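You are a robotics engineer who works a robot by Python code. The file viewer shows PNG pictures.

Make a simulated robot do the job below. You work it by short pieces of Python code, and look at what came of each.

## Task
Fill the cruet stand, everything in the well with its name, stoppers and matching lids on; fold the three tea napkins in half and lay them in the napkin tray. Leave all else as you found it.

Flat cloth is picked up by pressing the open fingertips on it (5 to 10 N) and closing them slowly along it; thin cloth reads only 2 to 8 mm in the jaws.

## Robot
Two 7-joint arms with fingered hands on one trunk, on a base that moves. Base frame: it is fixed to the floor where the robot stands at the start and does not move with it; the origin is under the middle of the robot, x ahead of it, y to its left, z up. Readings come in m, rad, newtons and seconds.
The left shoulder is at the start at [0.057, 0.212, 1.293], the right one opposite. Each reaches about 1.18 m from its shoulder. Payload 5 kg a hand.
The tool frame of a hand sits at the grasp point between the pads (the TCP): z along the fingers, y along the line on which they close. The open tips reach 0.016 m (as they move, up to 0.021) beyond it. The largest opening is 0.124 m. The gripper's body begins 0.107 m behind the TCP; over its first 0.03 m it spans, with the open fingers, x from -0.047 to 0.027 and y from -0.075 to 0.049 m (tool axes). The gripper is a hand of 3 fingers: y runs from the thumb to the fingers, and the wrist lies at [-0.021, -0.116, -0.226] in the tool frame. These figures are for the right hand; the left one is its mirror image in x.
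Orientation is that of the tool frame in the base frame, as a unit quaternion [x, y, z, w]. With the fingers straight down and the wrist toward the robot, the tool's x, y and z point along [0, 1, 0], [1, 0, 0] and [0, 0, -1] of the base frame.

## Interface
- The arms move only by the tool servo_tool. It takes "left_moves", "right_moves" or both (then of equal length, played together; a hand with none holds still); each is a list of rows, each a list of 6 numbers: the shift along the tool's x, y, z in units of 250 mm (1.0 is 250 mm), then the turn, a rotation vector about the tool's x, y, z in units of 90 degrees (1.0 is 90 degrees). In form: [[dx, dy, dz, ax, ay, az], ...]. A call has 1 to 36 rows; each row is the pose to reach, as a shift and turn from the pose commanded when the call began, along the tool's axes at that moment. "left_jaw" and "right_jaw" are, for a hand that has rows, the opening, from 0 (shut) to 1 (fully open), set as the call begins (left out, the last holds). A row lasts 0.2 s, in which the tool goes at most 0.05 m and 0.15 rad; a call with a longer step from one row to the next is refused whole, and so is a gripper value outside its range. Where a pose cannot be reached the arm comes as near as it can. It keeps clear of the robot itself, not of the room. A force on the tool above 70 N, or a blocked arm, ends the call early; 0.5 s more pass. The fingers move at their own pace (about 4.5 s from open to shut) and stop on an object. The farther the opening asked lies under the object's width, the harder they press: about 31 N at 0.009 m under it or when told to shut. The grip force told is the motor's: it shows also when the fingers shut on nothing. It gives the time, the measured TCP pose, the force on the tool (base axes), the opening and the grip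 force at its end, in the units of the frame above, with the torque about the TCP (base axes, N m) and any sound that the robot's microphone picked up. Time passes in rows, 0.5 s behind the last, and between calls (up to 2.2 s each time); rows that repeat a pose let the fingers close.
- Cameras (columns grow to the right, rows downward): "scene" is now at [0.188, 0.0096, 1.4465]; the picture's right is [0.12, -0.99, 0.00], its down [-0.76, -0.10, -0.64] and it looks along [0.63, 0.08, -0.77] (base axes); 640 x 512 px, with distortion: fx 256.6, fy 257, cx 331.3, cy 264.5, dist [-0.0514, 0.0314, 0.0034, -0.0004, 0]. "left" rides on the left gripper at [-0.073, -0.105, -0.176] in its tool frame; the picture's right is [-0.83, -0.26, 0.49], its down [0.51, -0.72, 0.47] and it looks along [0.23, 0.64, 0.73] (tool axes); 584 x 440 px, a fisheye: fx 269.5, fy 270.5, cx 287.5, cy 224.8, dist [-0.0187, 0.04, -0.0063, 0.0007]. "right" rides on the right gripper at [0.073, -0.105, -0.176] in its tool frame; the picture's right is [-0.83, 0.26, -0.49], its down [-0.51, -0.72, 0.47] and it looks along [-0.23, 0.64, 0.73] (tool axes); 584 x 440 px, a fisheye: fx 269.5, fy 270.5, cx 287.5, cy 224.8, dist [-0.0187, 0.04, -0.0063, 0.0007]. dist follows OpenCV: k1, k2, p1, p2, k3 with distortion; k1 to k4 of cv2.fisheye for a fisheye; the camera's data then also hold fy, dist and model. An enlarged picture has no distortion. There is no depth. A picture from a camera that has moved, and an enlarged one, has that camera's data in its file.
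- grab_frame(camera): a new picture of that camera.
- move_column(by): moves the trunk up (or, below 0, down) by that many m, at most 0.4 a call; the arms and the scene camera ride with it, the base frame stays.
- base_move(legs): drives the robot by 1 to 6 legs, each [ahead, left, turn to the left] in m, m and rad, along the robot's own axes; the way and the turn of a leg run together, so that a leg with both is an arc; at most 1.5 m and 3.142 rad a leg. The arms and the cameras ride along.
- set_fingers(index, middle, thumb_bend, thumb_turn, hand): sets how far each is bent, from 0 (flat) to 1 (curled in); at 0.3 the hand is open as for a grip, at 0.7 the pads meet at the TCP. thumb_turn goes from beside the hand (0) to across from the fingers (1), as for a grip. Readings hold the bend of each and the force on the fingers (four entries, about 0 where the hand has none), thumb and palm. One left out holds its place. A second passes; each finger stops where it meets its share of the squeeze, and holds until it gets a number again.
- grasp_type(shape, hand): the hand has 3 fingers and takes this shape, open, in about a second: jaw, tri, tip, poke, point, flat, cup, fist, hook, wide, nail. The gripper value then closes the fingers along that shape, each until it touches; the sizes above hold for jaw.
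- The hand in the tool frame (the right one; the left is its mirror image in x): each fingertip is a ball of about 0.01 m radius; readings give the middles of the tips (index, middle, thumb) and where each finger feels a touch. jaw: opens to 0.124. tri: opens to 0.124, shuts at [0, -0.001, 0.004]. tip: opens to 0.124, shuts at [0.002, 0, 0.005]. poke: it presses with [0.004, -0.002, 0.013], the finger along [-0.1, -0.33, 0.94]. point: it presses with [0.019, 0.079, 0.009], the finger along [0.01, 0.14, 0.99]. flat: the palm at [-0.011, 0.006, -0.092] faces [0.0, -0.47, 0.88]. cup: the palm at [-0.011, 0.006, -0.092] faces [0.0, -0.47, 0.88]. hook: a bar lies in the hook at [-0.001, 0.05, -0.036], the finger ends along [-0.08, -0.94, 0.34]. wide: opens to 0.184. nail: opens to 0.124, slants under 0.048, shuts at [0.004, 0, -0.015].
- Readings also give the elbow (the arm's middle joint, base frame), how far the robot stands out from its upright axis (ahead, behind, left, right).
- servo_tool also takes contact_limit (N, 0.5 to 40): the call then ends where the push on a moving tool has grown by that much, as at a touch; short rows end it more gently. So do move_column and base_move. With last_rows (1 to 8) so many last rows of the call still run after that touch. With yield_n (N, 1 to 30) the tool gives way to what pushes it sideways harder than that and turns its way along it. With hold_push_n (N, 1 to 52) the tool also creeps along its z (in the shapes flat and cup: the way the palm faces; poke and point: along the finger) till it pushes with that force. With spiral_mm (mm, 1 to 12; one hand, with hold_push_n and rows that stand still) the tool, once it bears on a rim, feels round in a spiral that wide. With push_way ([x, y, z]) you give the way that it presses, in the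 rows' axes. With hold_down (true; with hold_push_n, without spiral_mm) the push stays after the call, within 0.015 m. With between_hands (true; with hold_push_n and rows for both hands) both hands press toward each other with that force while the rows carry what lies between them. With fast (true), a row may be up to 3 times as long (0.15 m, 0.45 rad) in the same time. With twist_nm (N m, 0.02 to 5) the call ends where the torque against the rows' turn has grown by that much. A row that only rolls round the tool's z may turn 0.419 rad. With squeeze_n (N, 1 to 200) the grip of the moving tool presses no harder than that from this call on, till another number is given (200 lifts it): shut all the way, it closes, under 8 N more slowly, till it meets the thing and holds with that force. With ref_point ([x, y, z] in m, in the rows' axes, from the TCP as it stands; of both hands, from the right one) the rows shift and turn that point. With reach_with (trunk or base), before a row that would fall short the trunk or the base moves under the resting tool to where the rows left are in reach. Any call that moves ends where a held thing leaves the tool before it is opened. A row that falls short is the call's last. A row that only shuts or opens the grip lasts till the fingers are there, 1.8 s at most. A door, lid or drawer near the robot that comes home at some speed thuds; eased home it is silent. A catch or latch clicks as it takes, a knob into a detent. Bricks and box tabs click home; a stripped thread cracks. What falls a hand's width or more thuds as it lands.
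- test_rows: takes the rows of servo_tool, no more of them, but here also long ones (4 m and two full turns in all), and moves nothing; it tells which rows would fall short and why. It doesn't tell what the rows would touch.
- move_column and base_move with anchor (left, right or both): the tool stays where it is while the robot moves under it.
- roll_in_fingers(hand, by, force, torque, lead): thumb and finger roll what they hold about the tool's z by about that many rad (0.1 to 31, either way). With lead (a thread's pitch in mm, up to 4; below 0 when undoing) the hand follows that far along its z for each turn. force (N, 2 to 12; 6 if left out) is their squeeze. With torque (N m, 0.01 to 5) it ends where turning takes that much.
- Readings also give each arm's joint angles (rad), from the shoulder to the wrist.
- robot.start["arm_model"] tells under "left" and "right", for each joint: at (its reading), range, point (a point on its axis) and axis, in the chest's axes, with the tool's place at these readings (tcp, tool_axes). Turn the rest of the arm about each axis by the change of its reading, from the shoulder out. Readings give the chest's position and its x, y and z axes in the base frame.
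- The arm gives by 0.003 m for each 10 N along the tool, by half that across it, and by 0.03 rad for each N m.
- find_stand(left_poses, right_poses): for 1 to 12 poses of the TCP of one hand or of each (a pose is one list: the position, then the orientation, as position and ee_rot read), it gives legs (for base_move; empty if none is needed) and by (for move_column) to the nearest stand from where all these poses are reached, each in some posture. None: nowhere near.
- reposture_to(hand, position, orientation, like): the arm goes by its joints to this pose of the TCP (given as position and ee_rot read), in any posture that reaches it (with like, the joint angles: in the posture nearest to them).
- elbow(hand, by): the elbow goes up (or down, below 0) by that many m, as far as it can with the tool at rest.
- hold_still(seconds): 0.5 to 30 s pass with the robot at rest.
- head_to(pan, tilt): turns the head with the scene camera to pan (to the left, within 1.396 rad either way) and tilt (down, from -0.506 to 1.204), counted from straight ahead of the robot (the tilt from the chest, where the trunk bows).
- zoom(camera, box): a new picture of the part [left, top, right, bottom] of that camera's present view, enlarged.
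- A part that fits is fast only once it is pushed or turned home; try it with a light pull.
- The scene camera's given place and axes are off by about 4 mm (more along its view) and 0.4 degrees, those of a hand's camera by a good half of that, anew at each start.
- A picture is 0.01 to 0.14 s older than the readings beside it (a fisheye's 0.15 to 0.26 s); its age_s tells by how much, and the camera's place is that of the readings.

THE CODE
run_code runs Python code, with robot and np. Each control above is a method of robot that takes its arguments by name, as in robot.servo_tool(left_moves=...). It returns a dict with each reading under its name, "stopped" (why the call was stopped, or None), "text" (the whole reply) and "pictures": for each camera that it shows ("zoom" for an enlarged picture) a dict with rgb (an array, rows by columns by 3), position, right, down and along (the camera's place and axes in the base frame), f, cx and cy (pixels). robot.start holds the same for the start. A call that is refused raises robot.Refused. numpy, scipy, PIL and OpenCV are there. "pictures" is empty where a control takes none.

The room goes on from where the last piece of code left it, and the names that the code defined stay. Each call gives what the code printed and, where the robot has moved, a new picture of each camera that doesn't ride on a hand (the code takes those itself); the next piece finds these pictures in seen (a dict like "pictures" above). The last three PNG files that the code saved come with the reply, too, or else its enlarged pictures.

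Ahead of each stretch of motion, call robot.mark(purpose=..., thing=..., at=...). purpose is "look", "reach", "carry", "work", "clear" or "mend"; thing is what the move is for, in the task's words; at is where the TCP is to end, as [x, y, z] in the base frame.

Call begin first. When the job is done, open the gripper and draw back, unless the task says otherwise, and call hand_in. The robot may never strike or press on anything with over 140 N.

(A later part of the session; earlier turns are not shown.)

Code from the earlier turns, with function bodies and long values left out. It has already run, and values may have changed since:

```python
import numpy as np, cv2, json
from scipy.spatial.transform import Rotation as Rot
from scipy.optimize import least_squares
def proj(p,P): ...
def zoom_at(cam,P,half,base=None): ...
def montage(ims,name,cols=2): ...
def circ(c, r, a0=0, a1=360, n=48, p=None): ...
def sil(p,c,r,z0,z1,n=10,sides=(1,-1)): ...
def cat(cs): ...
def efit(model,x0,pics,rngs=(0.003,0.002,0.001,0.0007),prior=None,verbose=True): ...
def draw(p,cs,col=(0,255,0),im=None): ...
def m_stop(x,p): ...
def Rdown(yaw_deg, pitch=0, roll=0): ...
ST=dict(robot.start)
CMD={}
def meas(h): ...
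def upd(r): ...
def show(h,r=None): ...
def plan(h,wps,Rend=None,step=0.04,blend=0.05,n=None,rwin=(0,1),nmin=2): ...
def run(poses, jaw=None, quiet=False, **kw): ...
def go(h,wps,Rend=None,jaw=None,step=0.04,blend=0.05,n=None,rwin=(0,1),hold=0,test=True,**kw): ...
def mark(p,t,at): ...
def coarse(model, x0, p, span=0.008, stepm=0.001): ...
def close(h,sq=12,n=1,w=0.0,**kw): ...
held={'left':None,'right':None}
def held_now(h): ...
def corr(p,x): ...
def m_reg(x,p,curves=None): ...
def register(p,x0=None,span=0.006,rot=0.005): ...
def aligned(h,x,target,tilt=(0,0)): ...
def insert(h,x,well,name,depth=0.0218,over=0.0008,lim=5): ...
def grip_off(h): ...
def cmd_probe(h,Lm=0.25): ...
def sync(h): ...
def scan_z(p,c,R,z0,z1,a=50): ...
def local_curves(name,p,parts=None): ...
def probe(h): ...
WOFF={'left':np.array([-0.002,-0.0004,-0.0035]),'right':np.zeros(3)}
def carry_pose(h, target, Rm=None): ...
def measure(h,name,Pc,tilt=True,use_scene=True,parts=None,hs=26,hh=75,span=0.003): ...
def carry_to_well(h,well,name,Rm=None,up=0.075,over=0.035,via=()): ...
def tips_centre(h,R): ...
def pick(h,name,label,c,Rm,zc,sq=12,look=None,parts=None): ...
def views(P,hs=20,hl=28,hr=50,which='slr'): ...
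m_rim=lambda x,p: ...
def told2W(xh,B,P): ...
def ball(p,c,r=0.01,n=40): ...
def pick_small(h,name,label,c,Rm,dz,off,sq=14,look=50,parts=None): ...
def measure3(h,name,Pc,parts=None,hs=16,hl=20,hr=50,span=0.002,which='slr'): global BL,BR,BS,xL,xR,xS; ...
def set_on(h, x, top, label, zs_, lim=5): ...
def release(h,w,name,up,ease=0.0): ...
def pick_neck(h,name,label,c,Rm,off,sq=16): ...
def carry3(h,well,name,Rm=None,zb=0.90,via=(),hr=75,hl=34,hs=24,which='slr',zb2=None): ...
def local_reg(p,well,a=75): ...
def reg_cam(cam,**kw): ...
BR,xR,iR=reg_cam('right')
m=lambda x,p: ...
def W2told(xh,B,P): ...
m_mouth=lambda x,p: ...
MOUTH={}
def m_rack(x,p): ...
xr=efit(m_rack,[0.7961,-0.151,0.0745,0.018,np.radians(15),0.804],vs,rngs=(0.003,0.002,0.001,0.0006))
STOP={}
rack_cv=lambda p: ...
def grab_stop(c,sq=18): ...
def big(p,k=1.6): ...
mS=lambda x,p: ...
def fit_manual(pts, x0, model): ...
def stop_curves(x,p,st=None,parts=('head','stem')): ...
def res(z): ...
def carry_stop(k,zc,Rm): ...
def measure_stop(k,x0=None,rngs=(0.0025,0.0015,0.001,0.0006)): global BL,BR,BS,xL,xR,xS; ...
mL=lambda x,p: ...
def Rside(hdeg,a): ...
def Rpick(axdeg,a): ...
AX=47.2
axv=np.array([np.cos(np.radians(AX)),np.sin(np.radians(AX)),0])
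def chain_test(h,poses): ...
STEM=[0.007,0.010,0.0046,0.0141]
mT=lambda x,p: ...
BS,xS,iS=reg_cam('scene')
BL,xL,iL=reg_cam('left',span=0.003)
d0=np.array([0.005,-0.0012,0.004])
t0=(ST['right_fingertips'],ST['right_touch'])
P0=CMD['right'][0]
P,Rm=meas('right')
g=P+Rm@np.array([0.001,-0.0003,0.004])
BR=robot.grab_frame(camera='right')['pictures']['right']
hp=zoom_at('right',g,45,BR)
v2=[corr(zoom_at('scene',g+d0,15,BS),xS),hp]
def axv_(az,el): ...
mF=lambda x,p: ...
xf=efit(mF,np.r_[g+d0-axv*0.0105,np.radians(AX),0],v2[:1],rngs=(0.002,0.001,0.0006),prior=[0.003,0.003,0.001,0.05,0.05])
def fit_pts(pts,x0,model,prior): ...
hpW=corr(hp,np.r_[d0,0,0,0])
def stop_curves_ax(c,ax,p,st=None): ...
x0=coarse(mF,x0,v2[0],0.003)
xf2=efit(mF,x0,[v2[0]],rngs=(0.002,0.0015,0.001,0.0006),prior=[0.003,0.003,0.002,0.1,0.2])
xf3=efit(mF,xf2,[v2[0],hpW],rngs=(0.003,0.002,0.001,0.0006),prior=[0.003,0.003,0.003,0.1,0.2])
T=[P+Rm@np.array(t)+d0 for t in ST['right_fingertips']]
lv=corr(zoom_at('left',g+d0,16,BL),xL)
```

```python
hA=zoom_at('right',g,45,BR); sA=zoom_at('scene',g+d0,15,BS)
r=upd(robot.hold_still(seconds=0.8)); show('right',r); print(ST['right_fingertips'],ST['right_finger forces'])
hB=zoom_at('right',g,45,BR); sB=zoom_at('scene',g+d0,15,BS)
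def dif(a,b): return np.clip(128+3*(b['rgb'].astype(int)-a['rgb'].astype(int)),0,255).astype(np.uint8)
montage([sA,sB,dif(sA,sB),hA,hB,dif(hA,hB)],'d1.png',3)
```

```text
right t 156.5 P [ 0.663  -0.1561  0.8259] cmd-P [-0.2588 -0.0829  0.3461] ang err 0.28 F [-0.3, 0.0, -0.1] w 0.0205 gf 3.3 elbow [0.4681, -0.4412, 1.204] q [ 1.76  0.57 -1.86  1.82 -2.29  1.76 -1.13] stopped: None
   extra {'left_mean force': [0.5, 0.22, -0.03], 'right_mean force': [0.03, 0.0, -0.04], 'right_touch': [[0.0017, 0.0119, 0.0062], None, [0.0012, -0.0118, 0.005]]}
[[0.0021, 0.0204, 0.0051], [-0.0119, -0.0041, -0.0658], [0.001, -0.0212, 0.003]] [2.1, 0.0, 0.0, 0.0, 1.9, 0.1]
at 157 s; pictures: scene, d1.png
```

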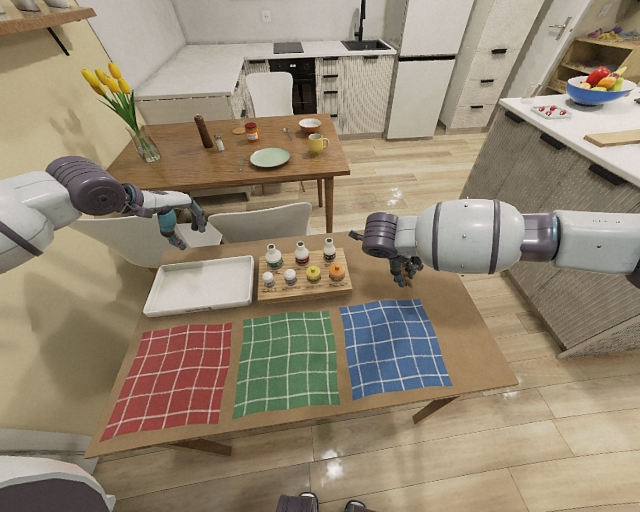

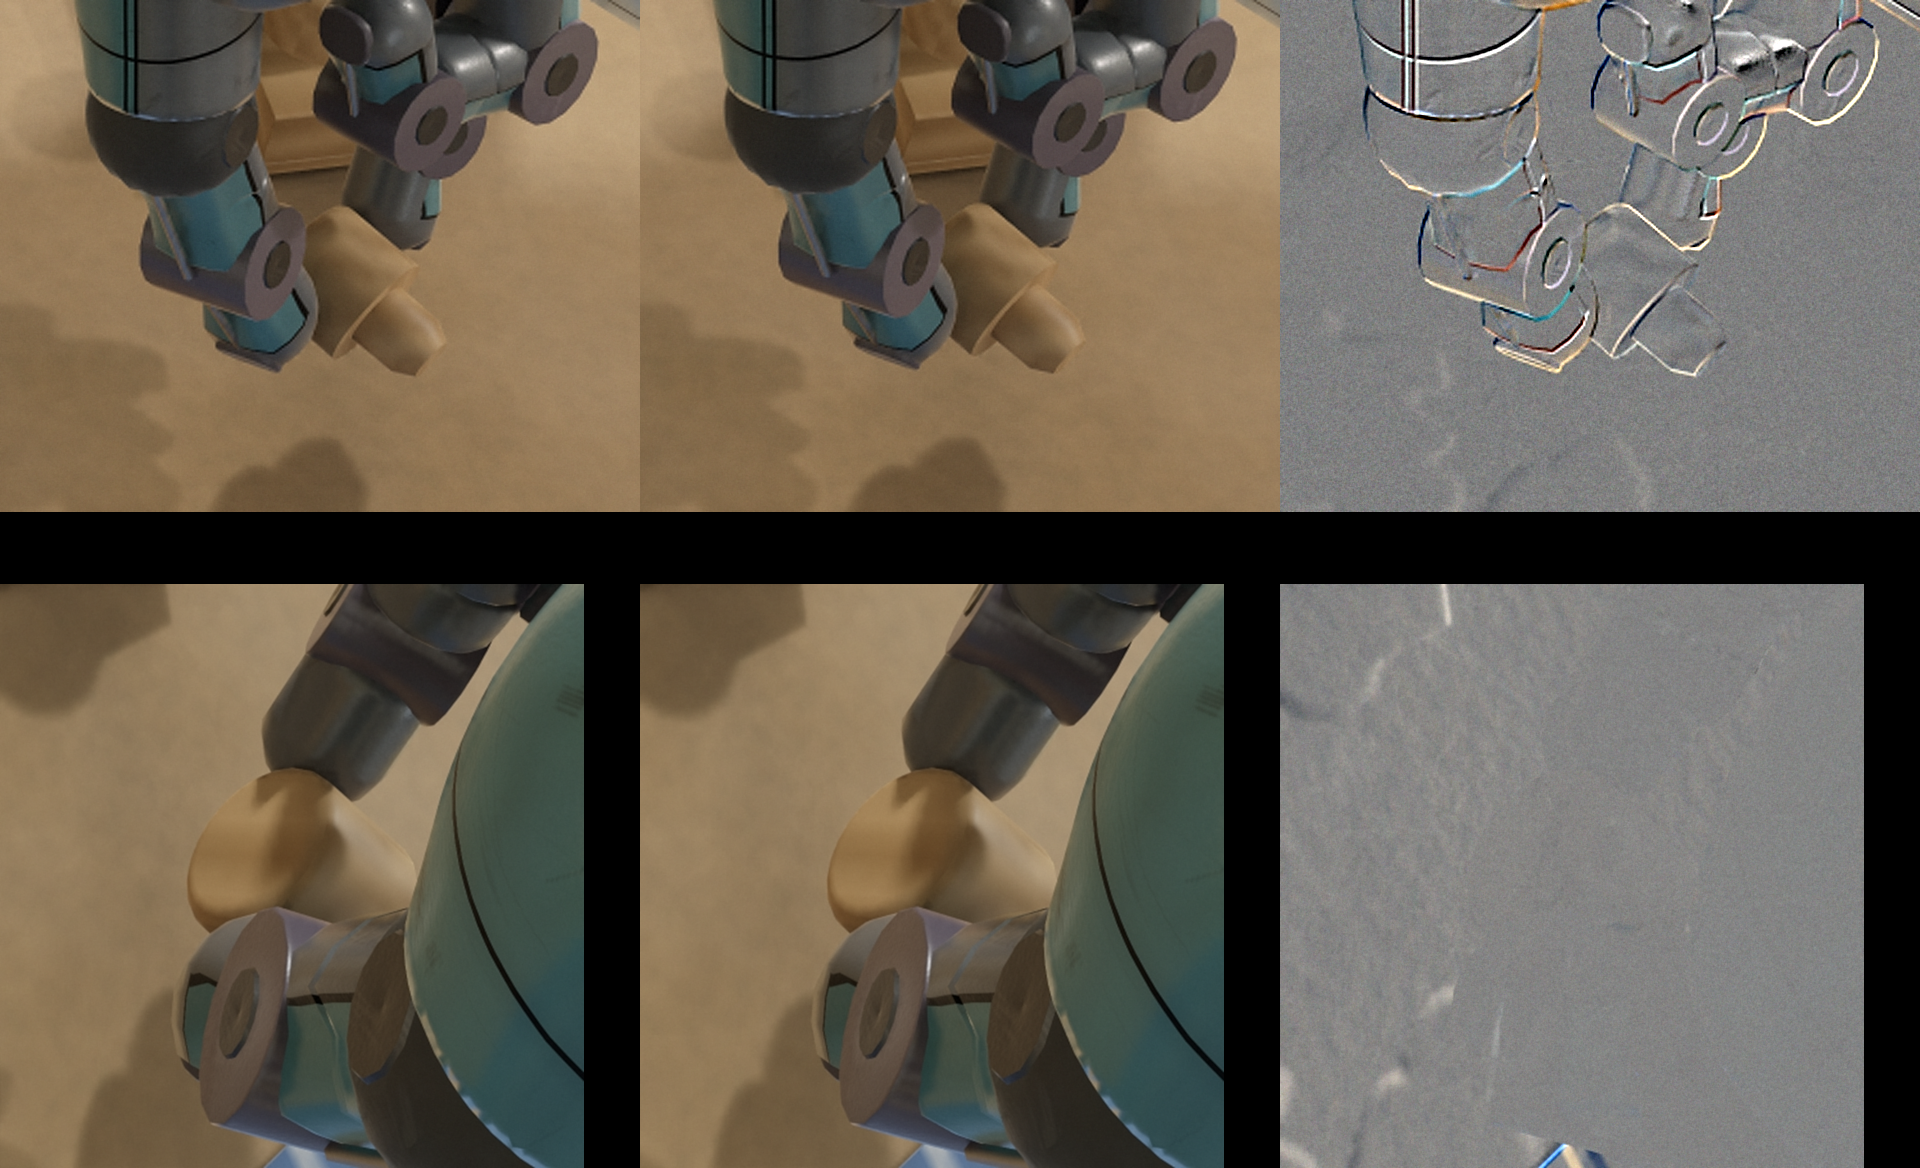

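```python
probe('right')
a_=np.array([0.895,-0.058,-0.44]); held['right']=(np.array([-0.0113,-0.0015,0.0108]),a_/np.linalg.norm(a_))
WOFF['right']=np.array([-0.004,0.004,-0.003])
P,Rn=carry_pose('right',MOUTH['soy']+[0,0,0.026]+WOFF['right'],Rside(90,26)); P0=CMD['right'][0]; print(P)
mark('mend','stopper',P-[0,0,0.026])
go('right',[P0+[0.015,0.03,0.115],P+[0,0,0.022],P],Rn,blend=0.06,n=24,rwin=(0.05,0.85))
print(ST['right_fingertips'],ST['right_finger forces'])
def measure_stop(k,x0=None,rngs=(0.003,0.002,0.0015,0.001,0.0006),use=(0,1),dz=0.014,regR=True):
    global BL,BR,BS,xL,xR,xS
    BL,xL,iL=reg_cam('left',span=0.003); BS,xS,iS=reg_cam('scene')
    if regR: BR,xR,iR=reg_cam('right')
    else: BR=robot.grab_frame(camera='right')['pictures']['right']; xR=np.r_[-WOFF['right'],0,0,0]
    xs=held_now('right'); xe=xs.copy(); xe[:3]=told2W(xR,BR,xs[:3]); print('   expected',xe)
    vs=views(MOUTH[k]+[0,0,dz],hs=12,hl=20,hr=50)
    cv=lambda p:[circ(MOUTH[k],0.0117,-100,100,24,p),circ(MOUTH[k],0.0086,-100,100,24,p)]+sil(p,MOUTH[k][:2],0.0117,MOUTH[k][2]-0.014,MOUTH[k][2]-0.002,6)
    vs=[corr(p,efit(lambda x,p:m_reg(x,p,cv),np.zeros(3),[p],rngs=(0.001,0.0006),prior=[0.0007]*3,verbose=False)) for p in vs]
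    for p in vs: p['_above']=True
    x=efit(mU,xe if x0 is None else x0,[vs[i] for i in use],rngs=rngs,prior=[0.004]*3+[0.1]*2)
    print('stopper minus mouth',(x[:3]-MOUTH[k])*1000,'tilt',np.degrees(x[3:]))
    montage([draw(p,cv(p),(255,0,0),im=draw(p,mU(x,p))) for p in vs],'m1.png',3)
    return x,vs
mU=lambda x,p:stop_curves_ax(np.array(x[:3]),Rot.from_rotvec([x[3],x[4],0]).as_matrix()[:,2],p)
if not ST.get('stopped'): x,vs=measure_stop('soy',regR=False,dz=0.018)
```

```text
[0.7327 0.0838 0.9321]
right t 161.8 P [0.7324 0.0844 0.9329] cmd-P [ 0.3381 -0.6062 -0.7652] ang err 0.15 F [0.2, -0.3, 0.0] w 0.0176 gf 3.9 elbow [0.3811, -0.494, 1.083] q [ 1.35  0.7  -1.38  1.78 -2.57  0.34 -1.25] stopped: None
   extra {'right_touch': [[0.0021, 0.012, 0.0057], None, [0.0022, -0.0109, 0.0057]], "right joints allow a turn about the tool's z of": [6.283, -2.618]}
[[0.002, 0.0196, 0.0059], [-0.0124, -0.0042, -0.0673], [0.0012, -0.0202, 0.0027]] [3.6, 0.0, 0.0, 0.0, 3.5, 0.1]
   fit [ 0.0011 -0.0047  0.0038  0.0021  0.     -0.011 ] med res mm 0.04 n 198
   fit [ 0.0005 -0.0001 -0.0009  0.0001 -0.0001 -0.0001] med res mm 0.01 n 190
   expected [ 0.7341  0.0851  0.9211 -0.0003 -0.002 ]
   fit [ 0.7352  0.0871  0.9218 -0.1445  0.0056] med res mm 0.21 n 144
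stopper minus mouth [ 0.84    2.5826 27.448 ] tilt [-8.2812  0.3198]
at 162 s; pictures: scene, m1.png
```

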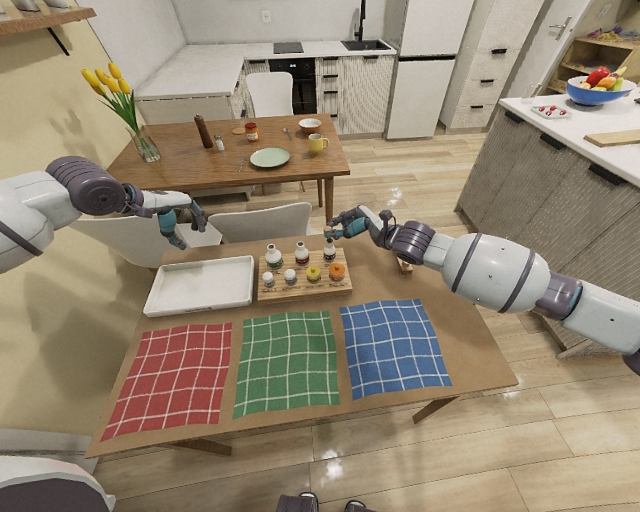

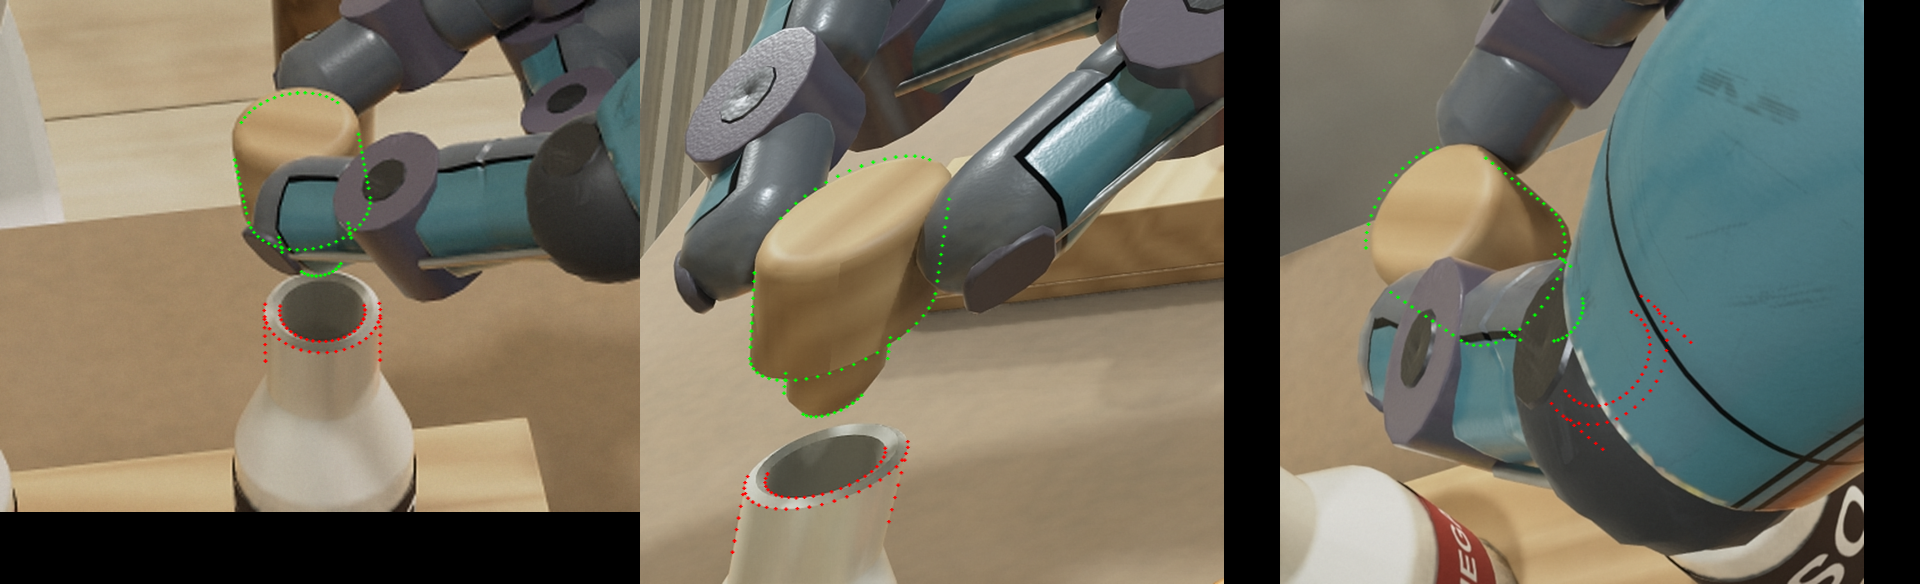

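```python
def set_stop(k,x,purpose='carry',zend=-0.0005):
    h='right'; P,Rm=aligned(h,x,MOUTH[k]); mark(purpose,'stopper',P)
    ps=plan(h,[P+[0,0,0.018]],Rm,n=3)+[(P+[0,0,z],Rm) for z in (0.015,0.012,0.008,0.0045,0.002,0.0005,zend)]
    r=run({h:ps},contact_limit=4)
    print('   head above mouth mm',(meas(h)[0][2]-P[2])*1000,'ff',ST[h+'_finger forces'],'tips',ST[h+'_fingertips']); probe(h)
set_stop('soy',x,'mend')
x,vs=measure_stop('soy',x0=np.r_[MOUTH['soy'],0,0],regR=False,dz=0.006)
```

```text
right t 164.2 P [0.7318 0.0794 0.9033] cmd-P [ 0.0176 -0.2722  0.0674] ang err 0.06 F [0.0, -0.1, 0.2] w 0.0173 gf 3.1 elbow [0.351, -0.486, 1.033] q [ 1.2   0.68 -1.27  1.7  -2.47  0.17 -1.41] stopped: None
   extra {'right_touch': [[0.0019, 0.0113, 0.007], None, [0.0019, -0.0116, 0.0054]], "right joints allow a turn about the tool's z of": [6.283, -2.443]}
   head above mouth mm -0.5674183045258907 ff [3.4, 0.0, 0.0, 0.0, 3.4, 0.0] tips [[0.0022, 0.0198, 0.0059], [-0.0124, -0.0031, -0.066], [0.001, -0.0197, 0.0038]]
   fit [ 0.0019 -0.0042  0.0039  0.0008  0.0001 -0.0112] med res mm 0.26 n 195
   fit [ 0.0005 -0.     -0.0008  0.0001 -0.0001 -0.    ] med res mm 0.01 n 191
   expected [ 0.7335  0.0822  0.8923  0.1429 -0.0056]
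   fit [0.7338 0.0846 0.8943 0.0342 0.0627] med res mm 0.13 n 133
stopper minus mouth [-0.5462  0.0882  0.0022] tilt [1.962  3.5907]
at 164 s; pictures: scene, m1.png
```

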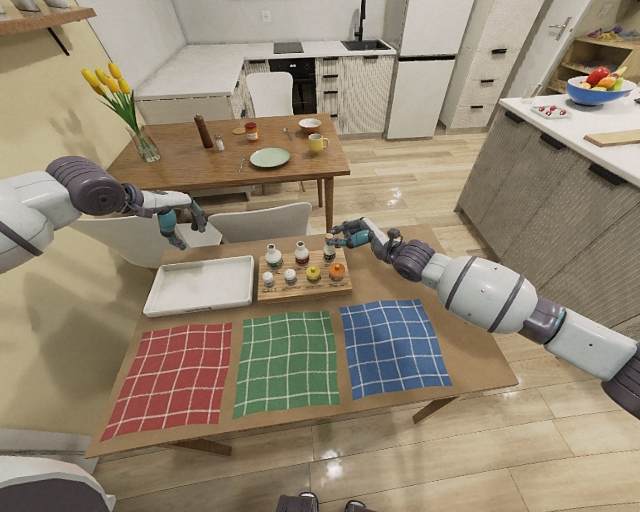

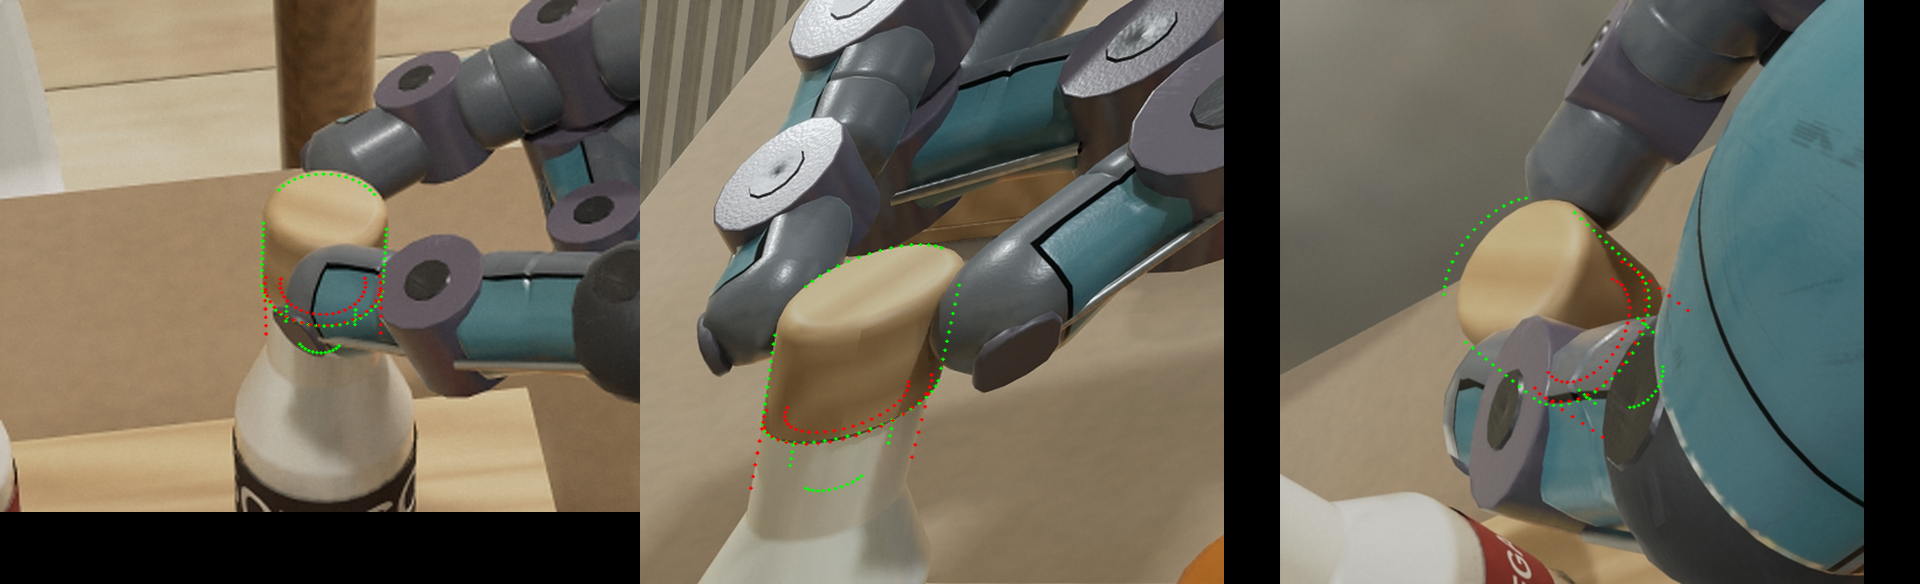

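```python
release('right',0.042,'stopper',0.04)
RS=Rdown(-28); MID=np.array([0.001,-0.0005,0]); tgt=np.array([0.7943,-0.1466,0.814])-RS@MID; P0=CMD['right'][0]
mark('reach','stopper',tgt)
go('right',[P0+[0,0,0.055],tgt+[0,0,0.13],tgt+[0,0,0.045]],RS,blend=0.04,n=20,rwin=(0.14,0.9))
BR=robot.grab_frame(camera='right')['pictures']['right']
BL,xL,iL=reg_cam('left',span=0.003); BS,xS,iS=reg_cam('scene')
vs=views([0.785,-0.155,0.815],hs=24,hl=30,which='sl')
xr2=efit(m_rack,xr,vs,rngs=(0.004,0.003,0.002,0.001,0.0006),prior=[0.01,0.01,1e-4,1e-4,0.1,0.001]); print('rack moved',(xr2-xr)[[0,1,4]]*[1000,1000,57.3])
im=[draw(p,m_rack(xr2,p)) for p in vs]
for k,s_ in (('s1',-0.0495),('s2',0)):
    x0=STOP[k].copy(); x0[:2]=xr2[:2]+s_*np.array([np.cos(xr2[4]),np.sin(xr2[4])])
    STOP[k]=efit(m_stop,x0,vs,rngs=(0.002,0.001,0.0006),prior=[0.003,0.003,0.0002,0.0005,0.0005])
    im=[draw(p,m_stop(STOP[k],p),(255,0,0),im=i) for p,i in zip(vs,im)]
hp2=zoom_at('right',[0.785,-0.15,0.805],70,BR)
rack_cv=lambda p:m_rack(xr2,p)+[c for k in ('s1','s2') for c in m_stop(STOP[k],p)]
xk=efit(lambda x,p:m_reg(x,p,rack_cv),[0.003,-0.0045,0.005,0.003,-0.003,-0.002],[hp2],rngs=(0.003,0.002,0.001,0.0006),prior=[0.002]*3+[0.0004]*3)
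for k in ('s1','s2'): print(k,W2told(xk,BR,[*STOP[k][:2],STOP[k][3]]))
montage(im+[draw(corr(hp2,xk),rack_cv(corr(hp2,xk)))],'m1.png',3); montage(views(MOUTH['soy'],hs=14,hl=20,which='sl'),'m2.png')
```

```text
released right 0.0428 [0.2, -0.4, -0.1] None
right t 170.4 P [ 0.7943 -0.1477  0.8591] cmd-P [-0.028  -0.0177 -0.1   ] ang err 0.26 F [0.3, 0.1, 0.2] w 0.0428 gf 0.0 elbow [0.437, -0.474, 1.1681] q [ 1.63  0.65 -1.58  1.68 -2.5   1.42 -1.49] stopped: None
   extra {"right joints allow a turn about the tool's z of": [4.887, -1.222]}
   fit [ 0.0014 -0.0046  0.0039  0.0016 -0.0006 -0.0111] med res mm 0.25 n 193
   fit [ 0.0005  0.     -0.0009  0.0001 -0.0001 -0.0001] med res mm 0.01 n 190
   fit [ 0.7959 -0.1525  0.074   0.0176  0.2646  0.8024] med res mm 0.08 n 163
rack moved [-2.184  -0.7573  0.317 ]
   fit [ 0.7477 -0.165   0.0123  0.8021  0.8237] med res mm 0.27 n 85
   fit [ 0.7954 -0.1521  0.0123  0.8015  0.8233] med res mm 0.20 n 82
   fit [ 0.0038 -0.0045  0.0007  0.003  -0.0031 -0.0021] med res mm 0.12 n 138
s1 [ 0.7434 -0.1612  0.8018]
s2 [ 0.7911 -0.1482  0.801 ]
at 170 s; pictures: scene, m1.png, m2.png
```

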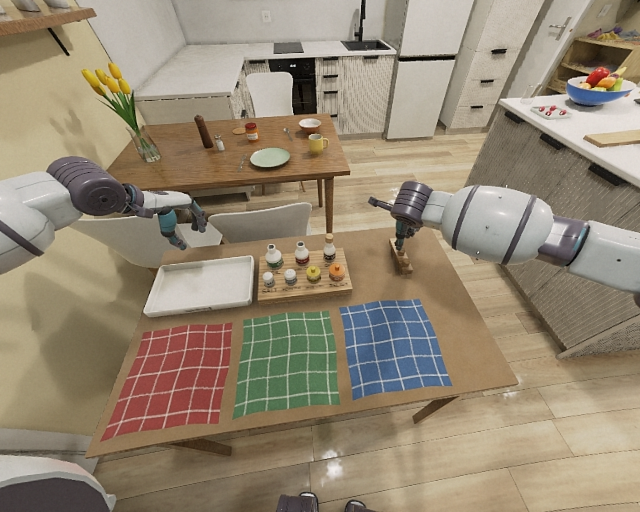

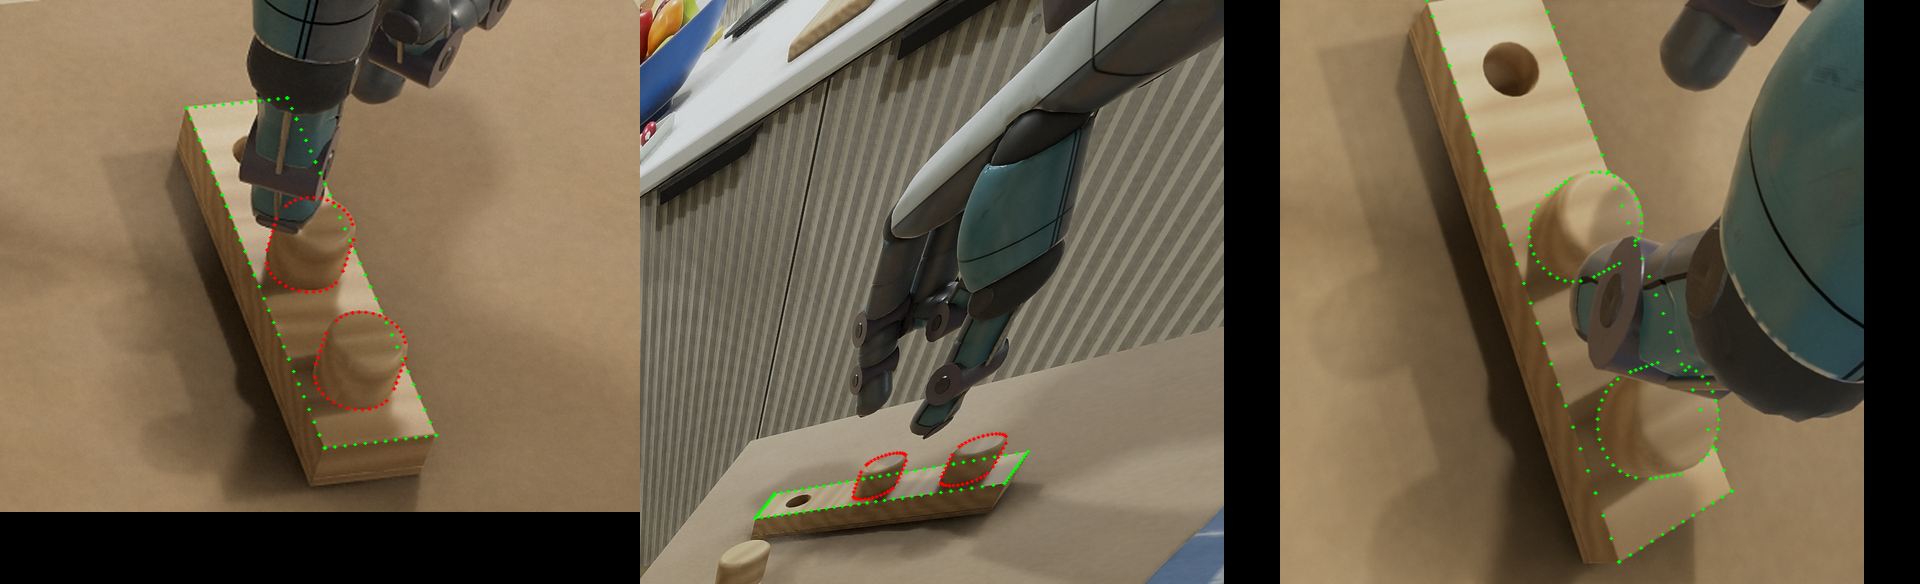

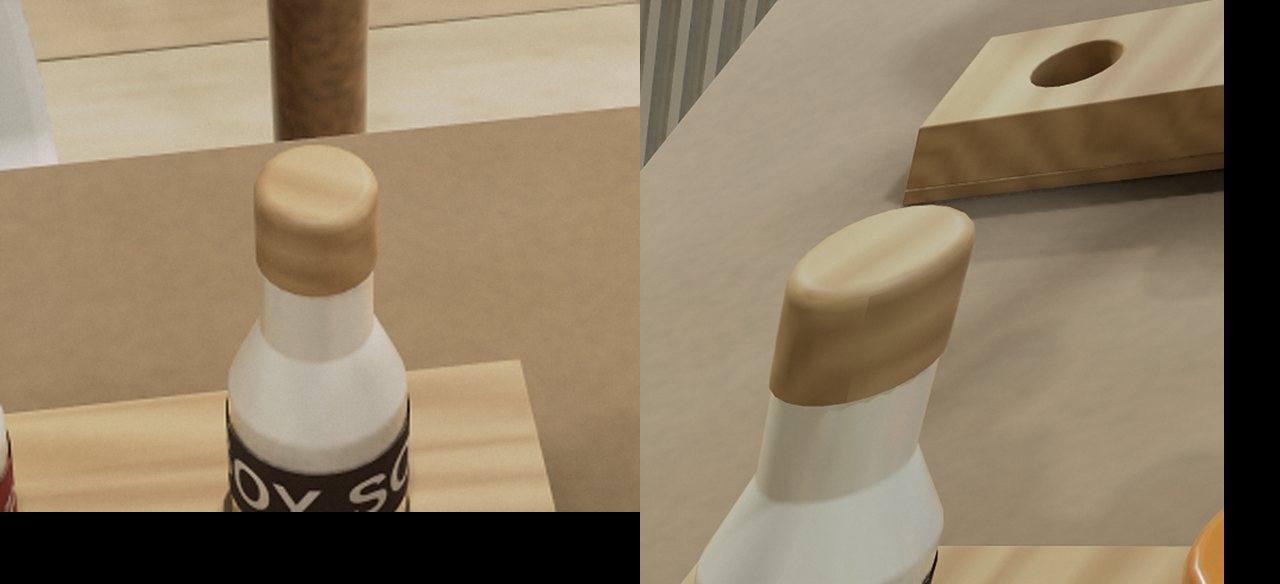

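```python
P,Rm=meas('right'); d0=np.array([0.004,-0.003,0.005]); T=[P+Rm@np.array(t)+d0 for t in ST['right_fingertips']]
vs=views((T[0]+T[2])/2-[0,0,0.005],hs=15,hl=14,which='sl'); hp=zoom_at('right',(T[0]+T[2])/2-d0,60,BR)
montage([draw(p,[ball(p,t) for t in T]) for p in vs]+[draw(hp,[ball(hp,t-d0) for t in T])],'m1.png',3)
```

```text
at 170 s; pictures: m1.png
```

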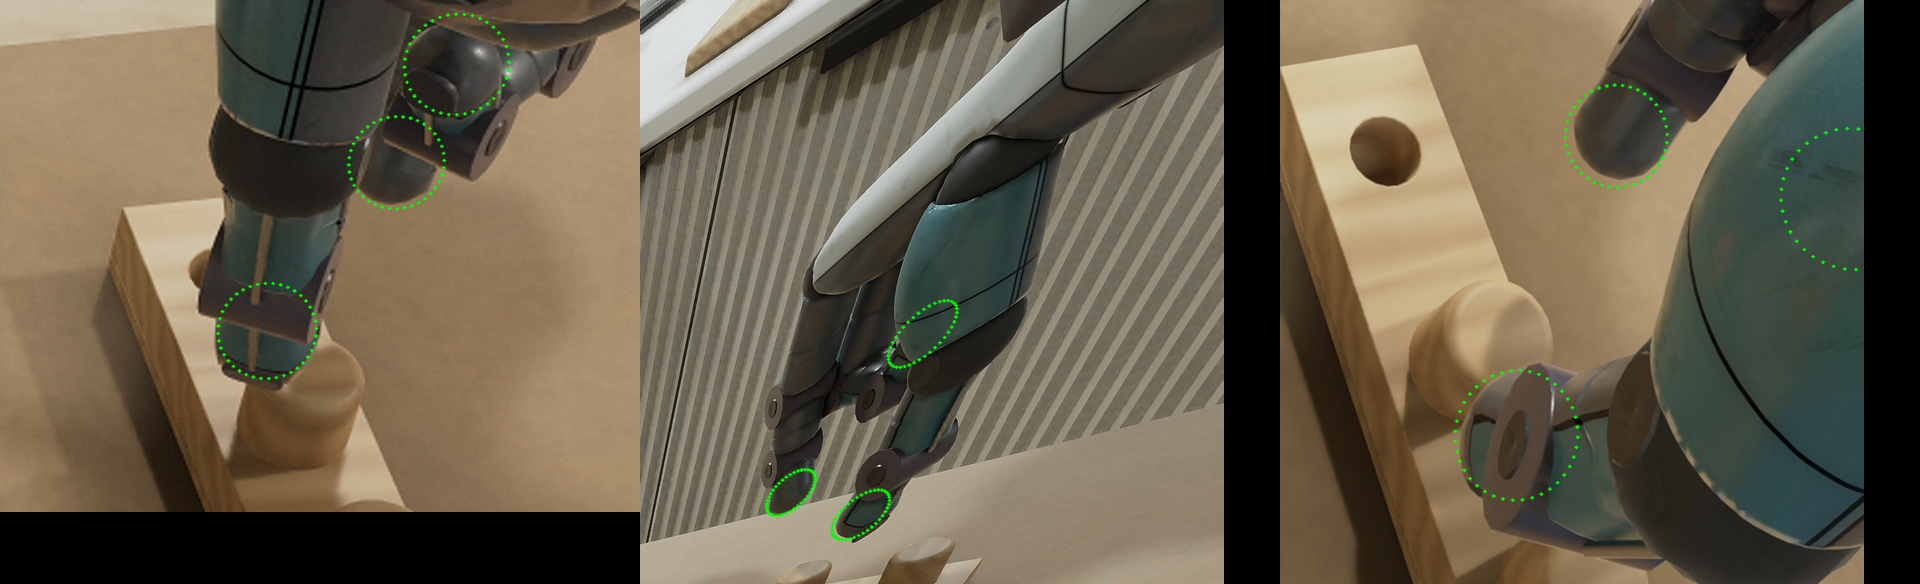

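```python
def grab_stop(cW,d0,sq=8):
    h='right'; sync(h); tgt=np.array([cW[0],cW[1],0.8018+0.018])-d0-RS@MID
    mark('reach','stopper',tgt)
    go(h,[tgt+[0,0,0.026],tgt],RS,step=0.015,blend=0.015)
    close(h,sq); probe(h)
    held[h]=(np.array([0.001,-0.0005,meas(h)[0][2]+d0[2]-0.8018]),np.array([0,0,-1.]))
    B=robot.grab_frame(camera='right')['pictures']['right']; c=np.array([cW[0],cW[1],0.815])
    montage(views(c,hs=13,hl=14,which='sl')+[zoom_at('right',c-d0,45,B)],'m1.png',3)
d0=np.array([0.004,-0.0025,0.0048])
grab_stop(STOP['s2'],d0)
```

```text
right t 171.9 P [ 0.7914 -0.1508  0.8148] cmd-P [-0.0601  0.074   0.2   ] ang err 0.26 F [0.1, 0.1, 0.1] w 0.0428 gf 0.0 elbow [0.433, -0.4689, 1.1482] q [ 1.58  0.64 -1.6   1.64 -2.55  1.37 -1.46] stopped: None
   extra {"right joints allow a turn about the tool's z of": [5.061, -1.222]}
right t 173.8 P [ 0.7913 -0.1506  0.8149] cmd-P [ 0.0399 -0.126   0.1   ] ang err 0.26 F [-0.2, 0.1, 0.3] w 0.0176 gf 8.2 elbow [0.433, -0.4689, 1.1482] q [ 1.58  0.64 -1.6   1.64 -2.55  1.36 -1.46] stopped: None
   extra {'left_mean force': [0.26, -0.05, -0.16], 'right_mean force': [0.11, 0.05, 0.28], 'right_touch': [[0.0021, 0.0117, 0.005], None, [0.0002, -0.0107, 0.0039]], "right joints allow a turn about the tool's z of": [5.061, -1.222]}
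   tips [[0.0025, 0.0202, 0.0054], [-0.0134, -0.0046, -0.0647], [0.0008, -0.0199, 0.0042]] ff [7.2, 0.0, 0.0, 0.1, 7.1, 0.0]
at 174 s; pictures: scene, m1.png
```

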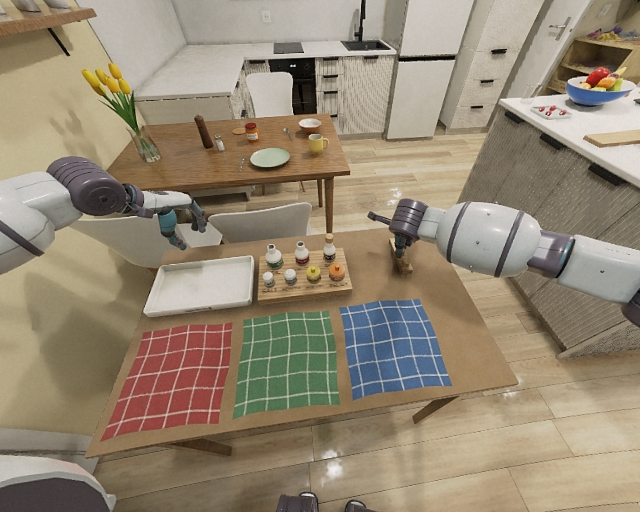

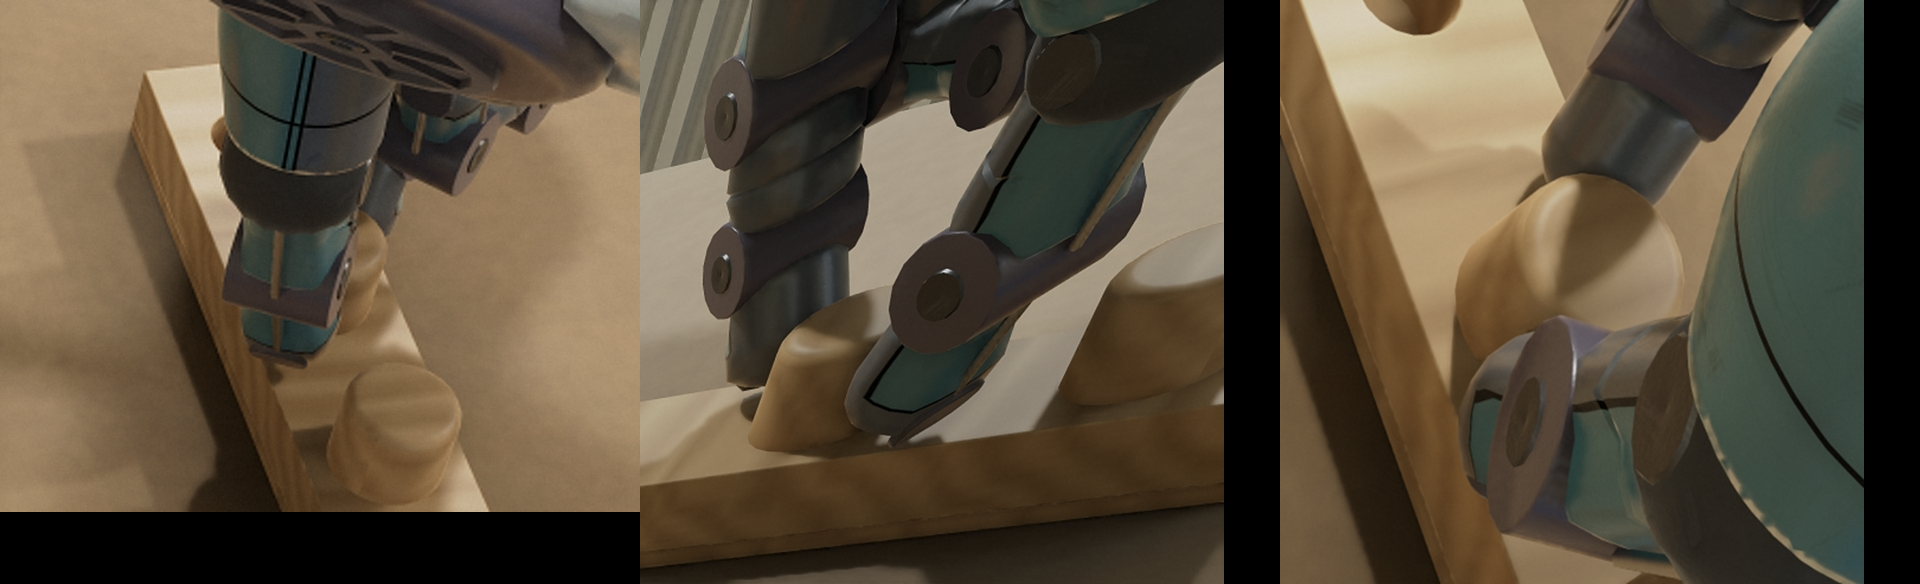

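```python
def carry_stop(k,zc,Rm):
    P,Rn=carry_pose('right',MOUTH[k]+[0,0,0.024]+WOFF['right'],Rm); P0=CMD['right'][0]
    mark('carry','stopper',P-[0,0,0.024])
    go('right',[[P0[0],P0[1],zc],[P[0],P[1],zc],P],Rn,blend=0.035,step=0.032,rwin=(0.25,0.9),squeeze_n=6)
    print(ST['right_fingertips'],ST['right_finger forces'])
WOFF['right']=np.array([-0.0045,0.0055,-0.004])
carry_stop('vinegar',0.965,Rdown(0))
if not ST.get('stopped'): x,vs=measure_stop('vinegar',regR=False,dz=0.018)
```

```text
right t 177.9 P [0.7067 0.1729 0.9324] cmd-P [-0.5594 -0.0004  0.0026] ang err 0.38 F [-0.1, 0.3, 0.0] w 0.0194 gf 5.8 elbow [0.5181, -0.2849, 1.1879] q [ 1.72  0.23 -1.6   1.7  -2.45  1.48 -1.6 ] stopped: None
   extra {'right_touch': [[0.0025, 0.0115, 0.0047], None, [0.0003, -0.0125, 0.0035]], "right joints allow a turn about the tool's z of": [4.887, -1.047]}
[[0.0016, 0.0187, 0.0054], [-0.0135, -0.0035, -0.0714], [0.0008, -0.0199, 0.0042]] [5.8, 0.1, 0.0, 0.0, 5.7, 0.0]
   fit [ 0.0013 -0.0048  0.004   0.0023 -0.0008 -0.0105] med res mm 0.28 n 197
   fit [ 0.0007 -0.     -0.0009  0.     -0.0001 -0.    ] med res mm 0.11 n 190
   expected [ 0.7108  0.1685  0.9185  0.0042 -0.0042]
   fit [ 0.7099  0.1706  0.9197 -0.0321 -0.0179] med res mm 0.16 n 139
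stopper minus mouth [-0.2627  2.1823 25.2125] tilt [-1.8369 -1.024 ]
at 178 s; pictures: scene, m1.png
```

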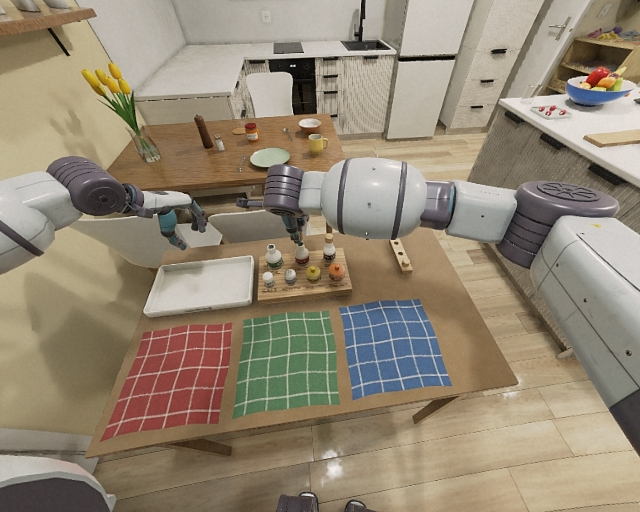

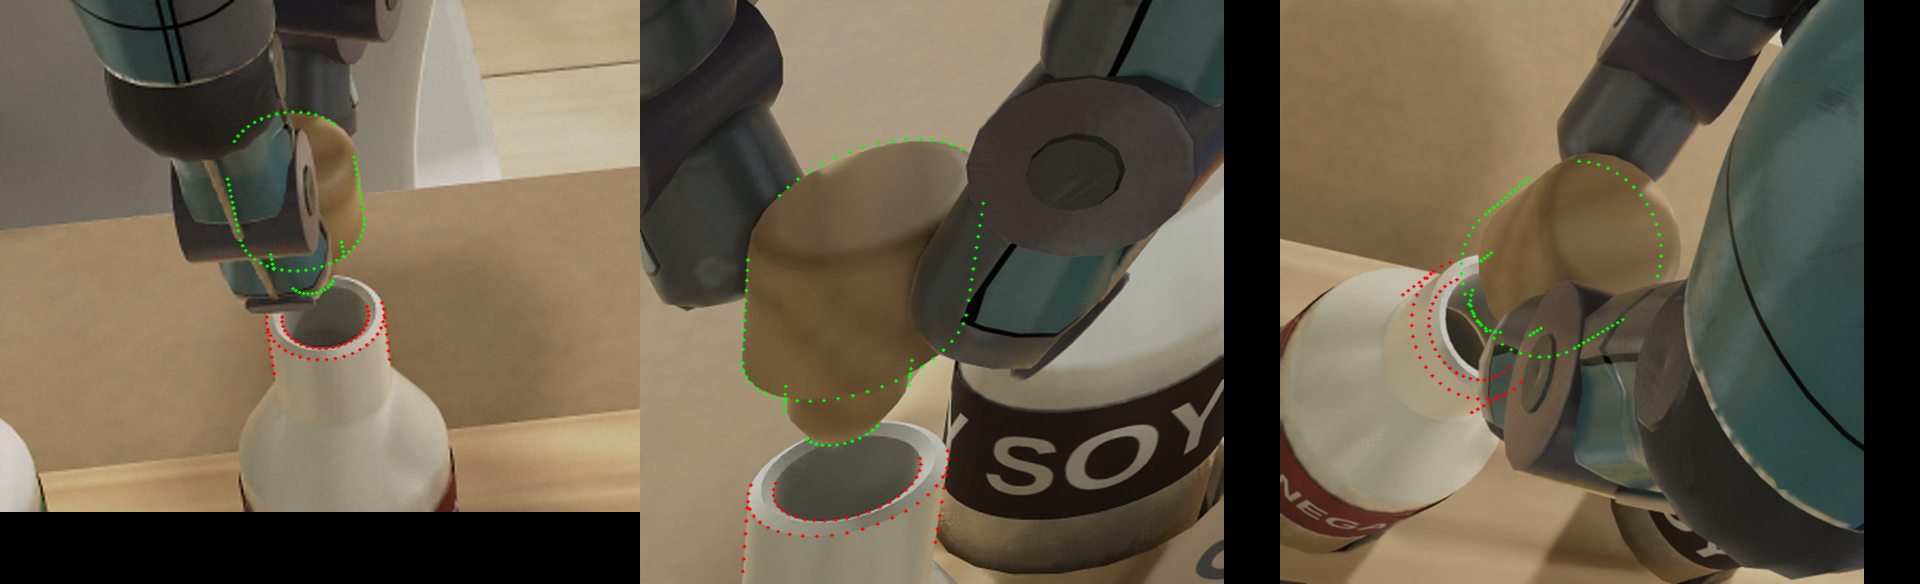

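```python
x[1]-=0.0006; x[3]*=0.5
set_stop('vinegar',x,zend=-0.0012)
x,vs=measure_stop('vinegar',x0=np.r_[MOUTH['vinegar'],0,0],regR=False,dz=0.006)
```

```text
right t 180.4 P [0.7066 0.1716 0.9063] cmd-P [ 0.1229 -0.5694 -0.3398] ang err 0.22 F [-0.1, -0.2, 1.6] w 0.0194 gf 5.6 elbow [0.5139, -0.287, 1.1741] q [ 1.7   0.23 -1.61  1.68 -2.46  1.44 -1.61] stopped: None
   extra {'right_touch': [[0.0028, 0.0116, 0.0044], None, [0.0002, -0.0124, 0.004]], "right joints allow a turn about the tool's z of": [4.887, -1.047]}
   head above mouth mm -0.8602091887822683 ff [6.2, 0.0, 0.0, 0.1, 6.0, 0.0] tips [[0.0016, 0.0187, 0.0054], [-0.0135, -0.0035, -0.0714], [0.0008, -0.0199, 0.0042]]
   fit [ 0.0011 -0.0051  0.0046  0.003  -0.0013 -0.0102] med res mm 0.23 n 197
   fit [ 0.0006  0.     -0.0008  0.     -0.0001 -0.    ] med res mm 0.11 n 191
   expected [0.7102 0.1674 0.8924 0.0142 0.0198]
   fit [0.7091 0.1696 0.8953 0.0466 0.0592] med res mm 0.13 n 121
stopper minus mouth [-1.0867  1.1778  0.833 ] tilt [2.6724 3.3918]
at 180 s; pictures: scene, m1.png
```

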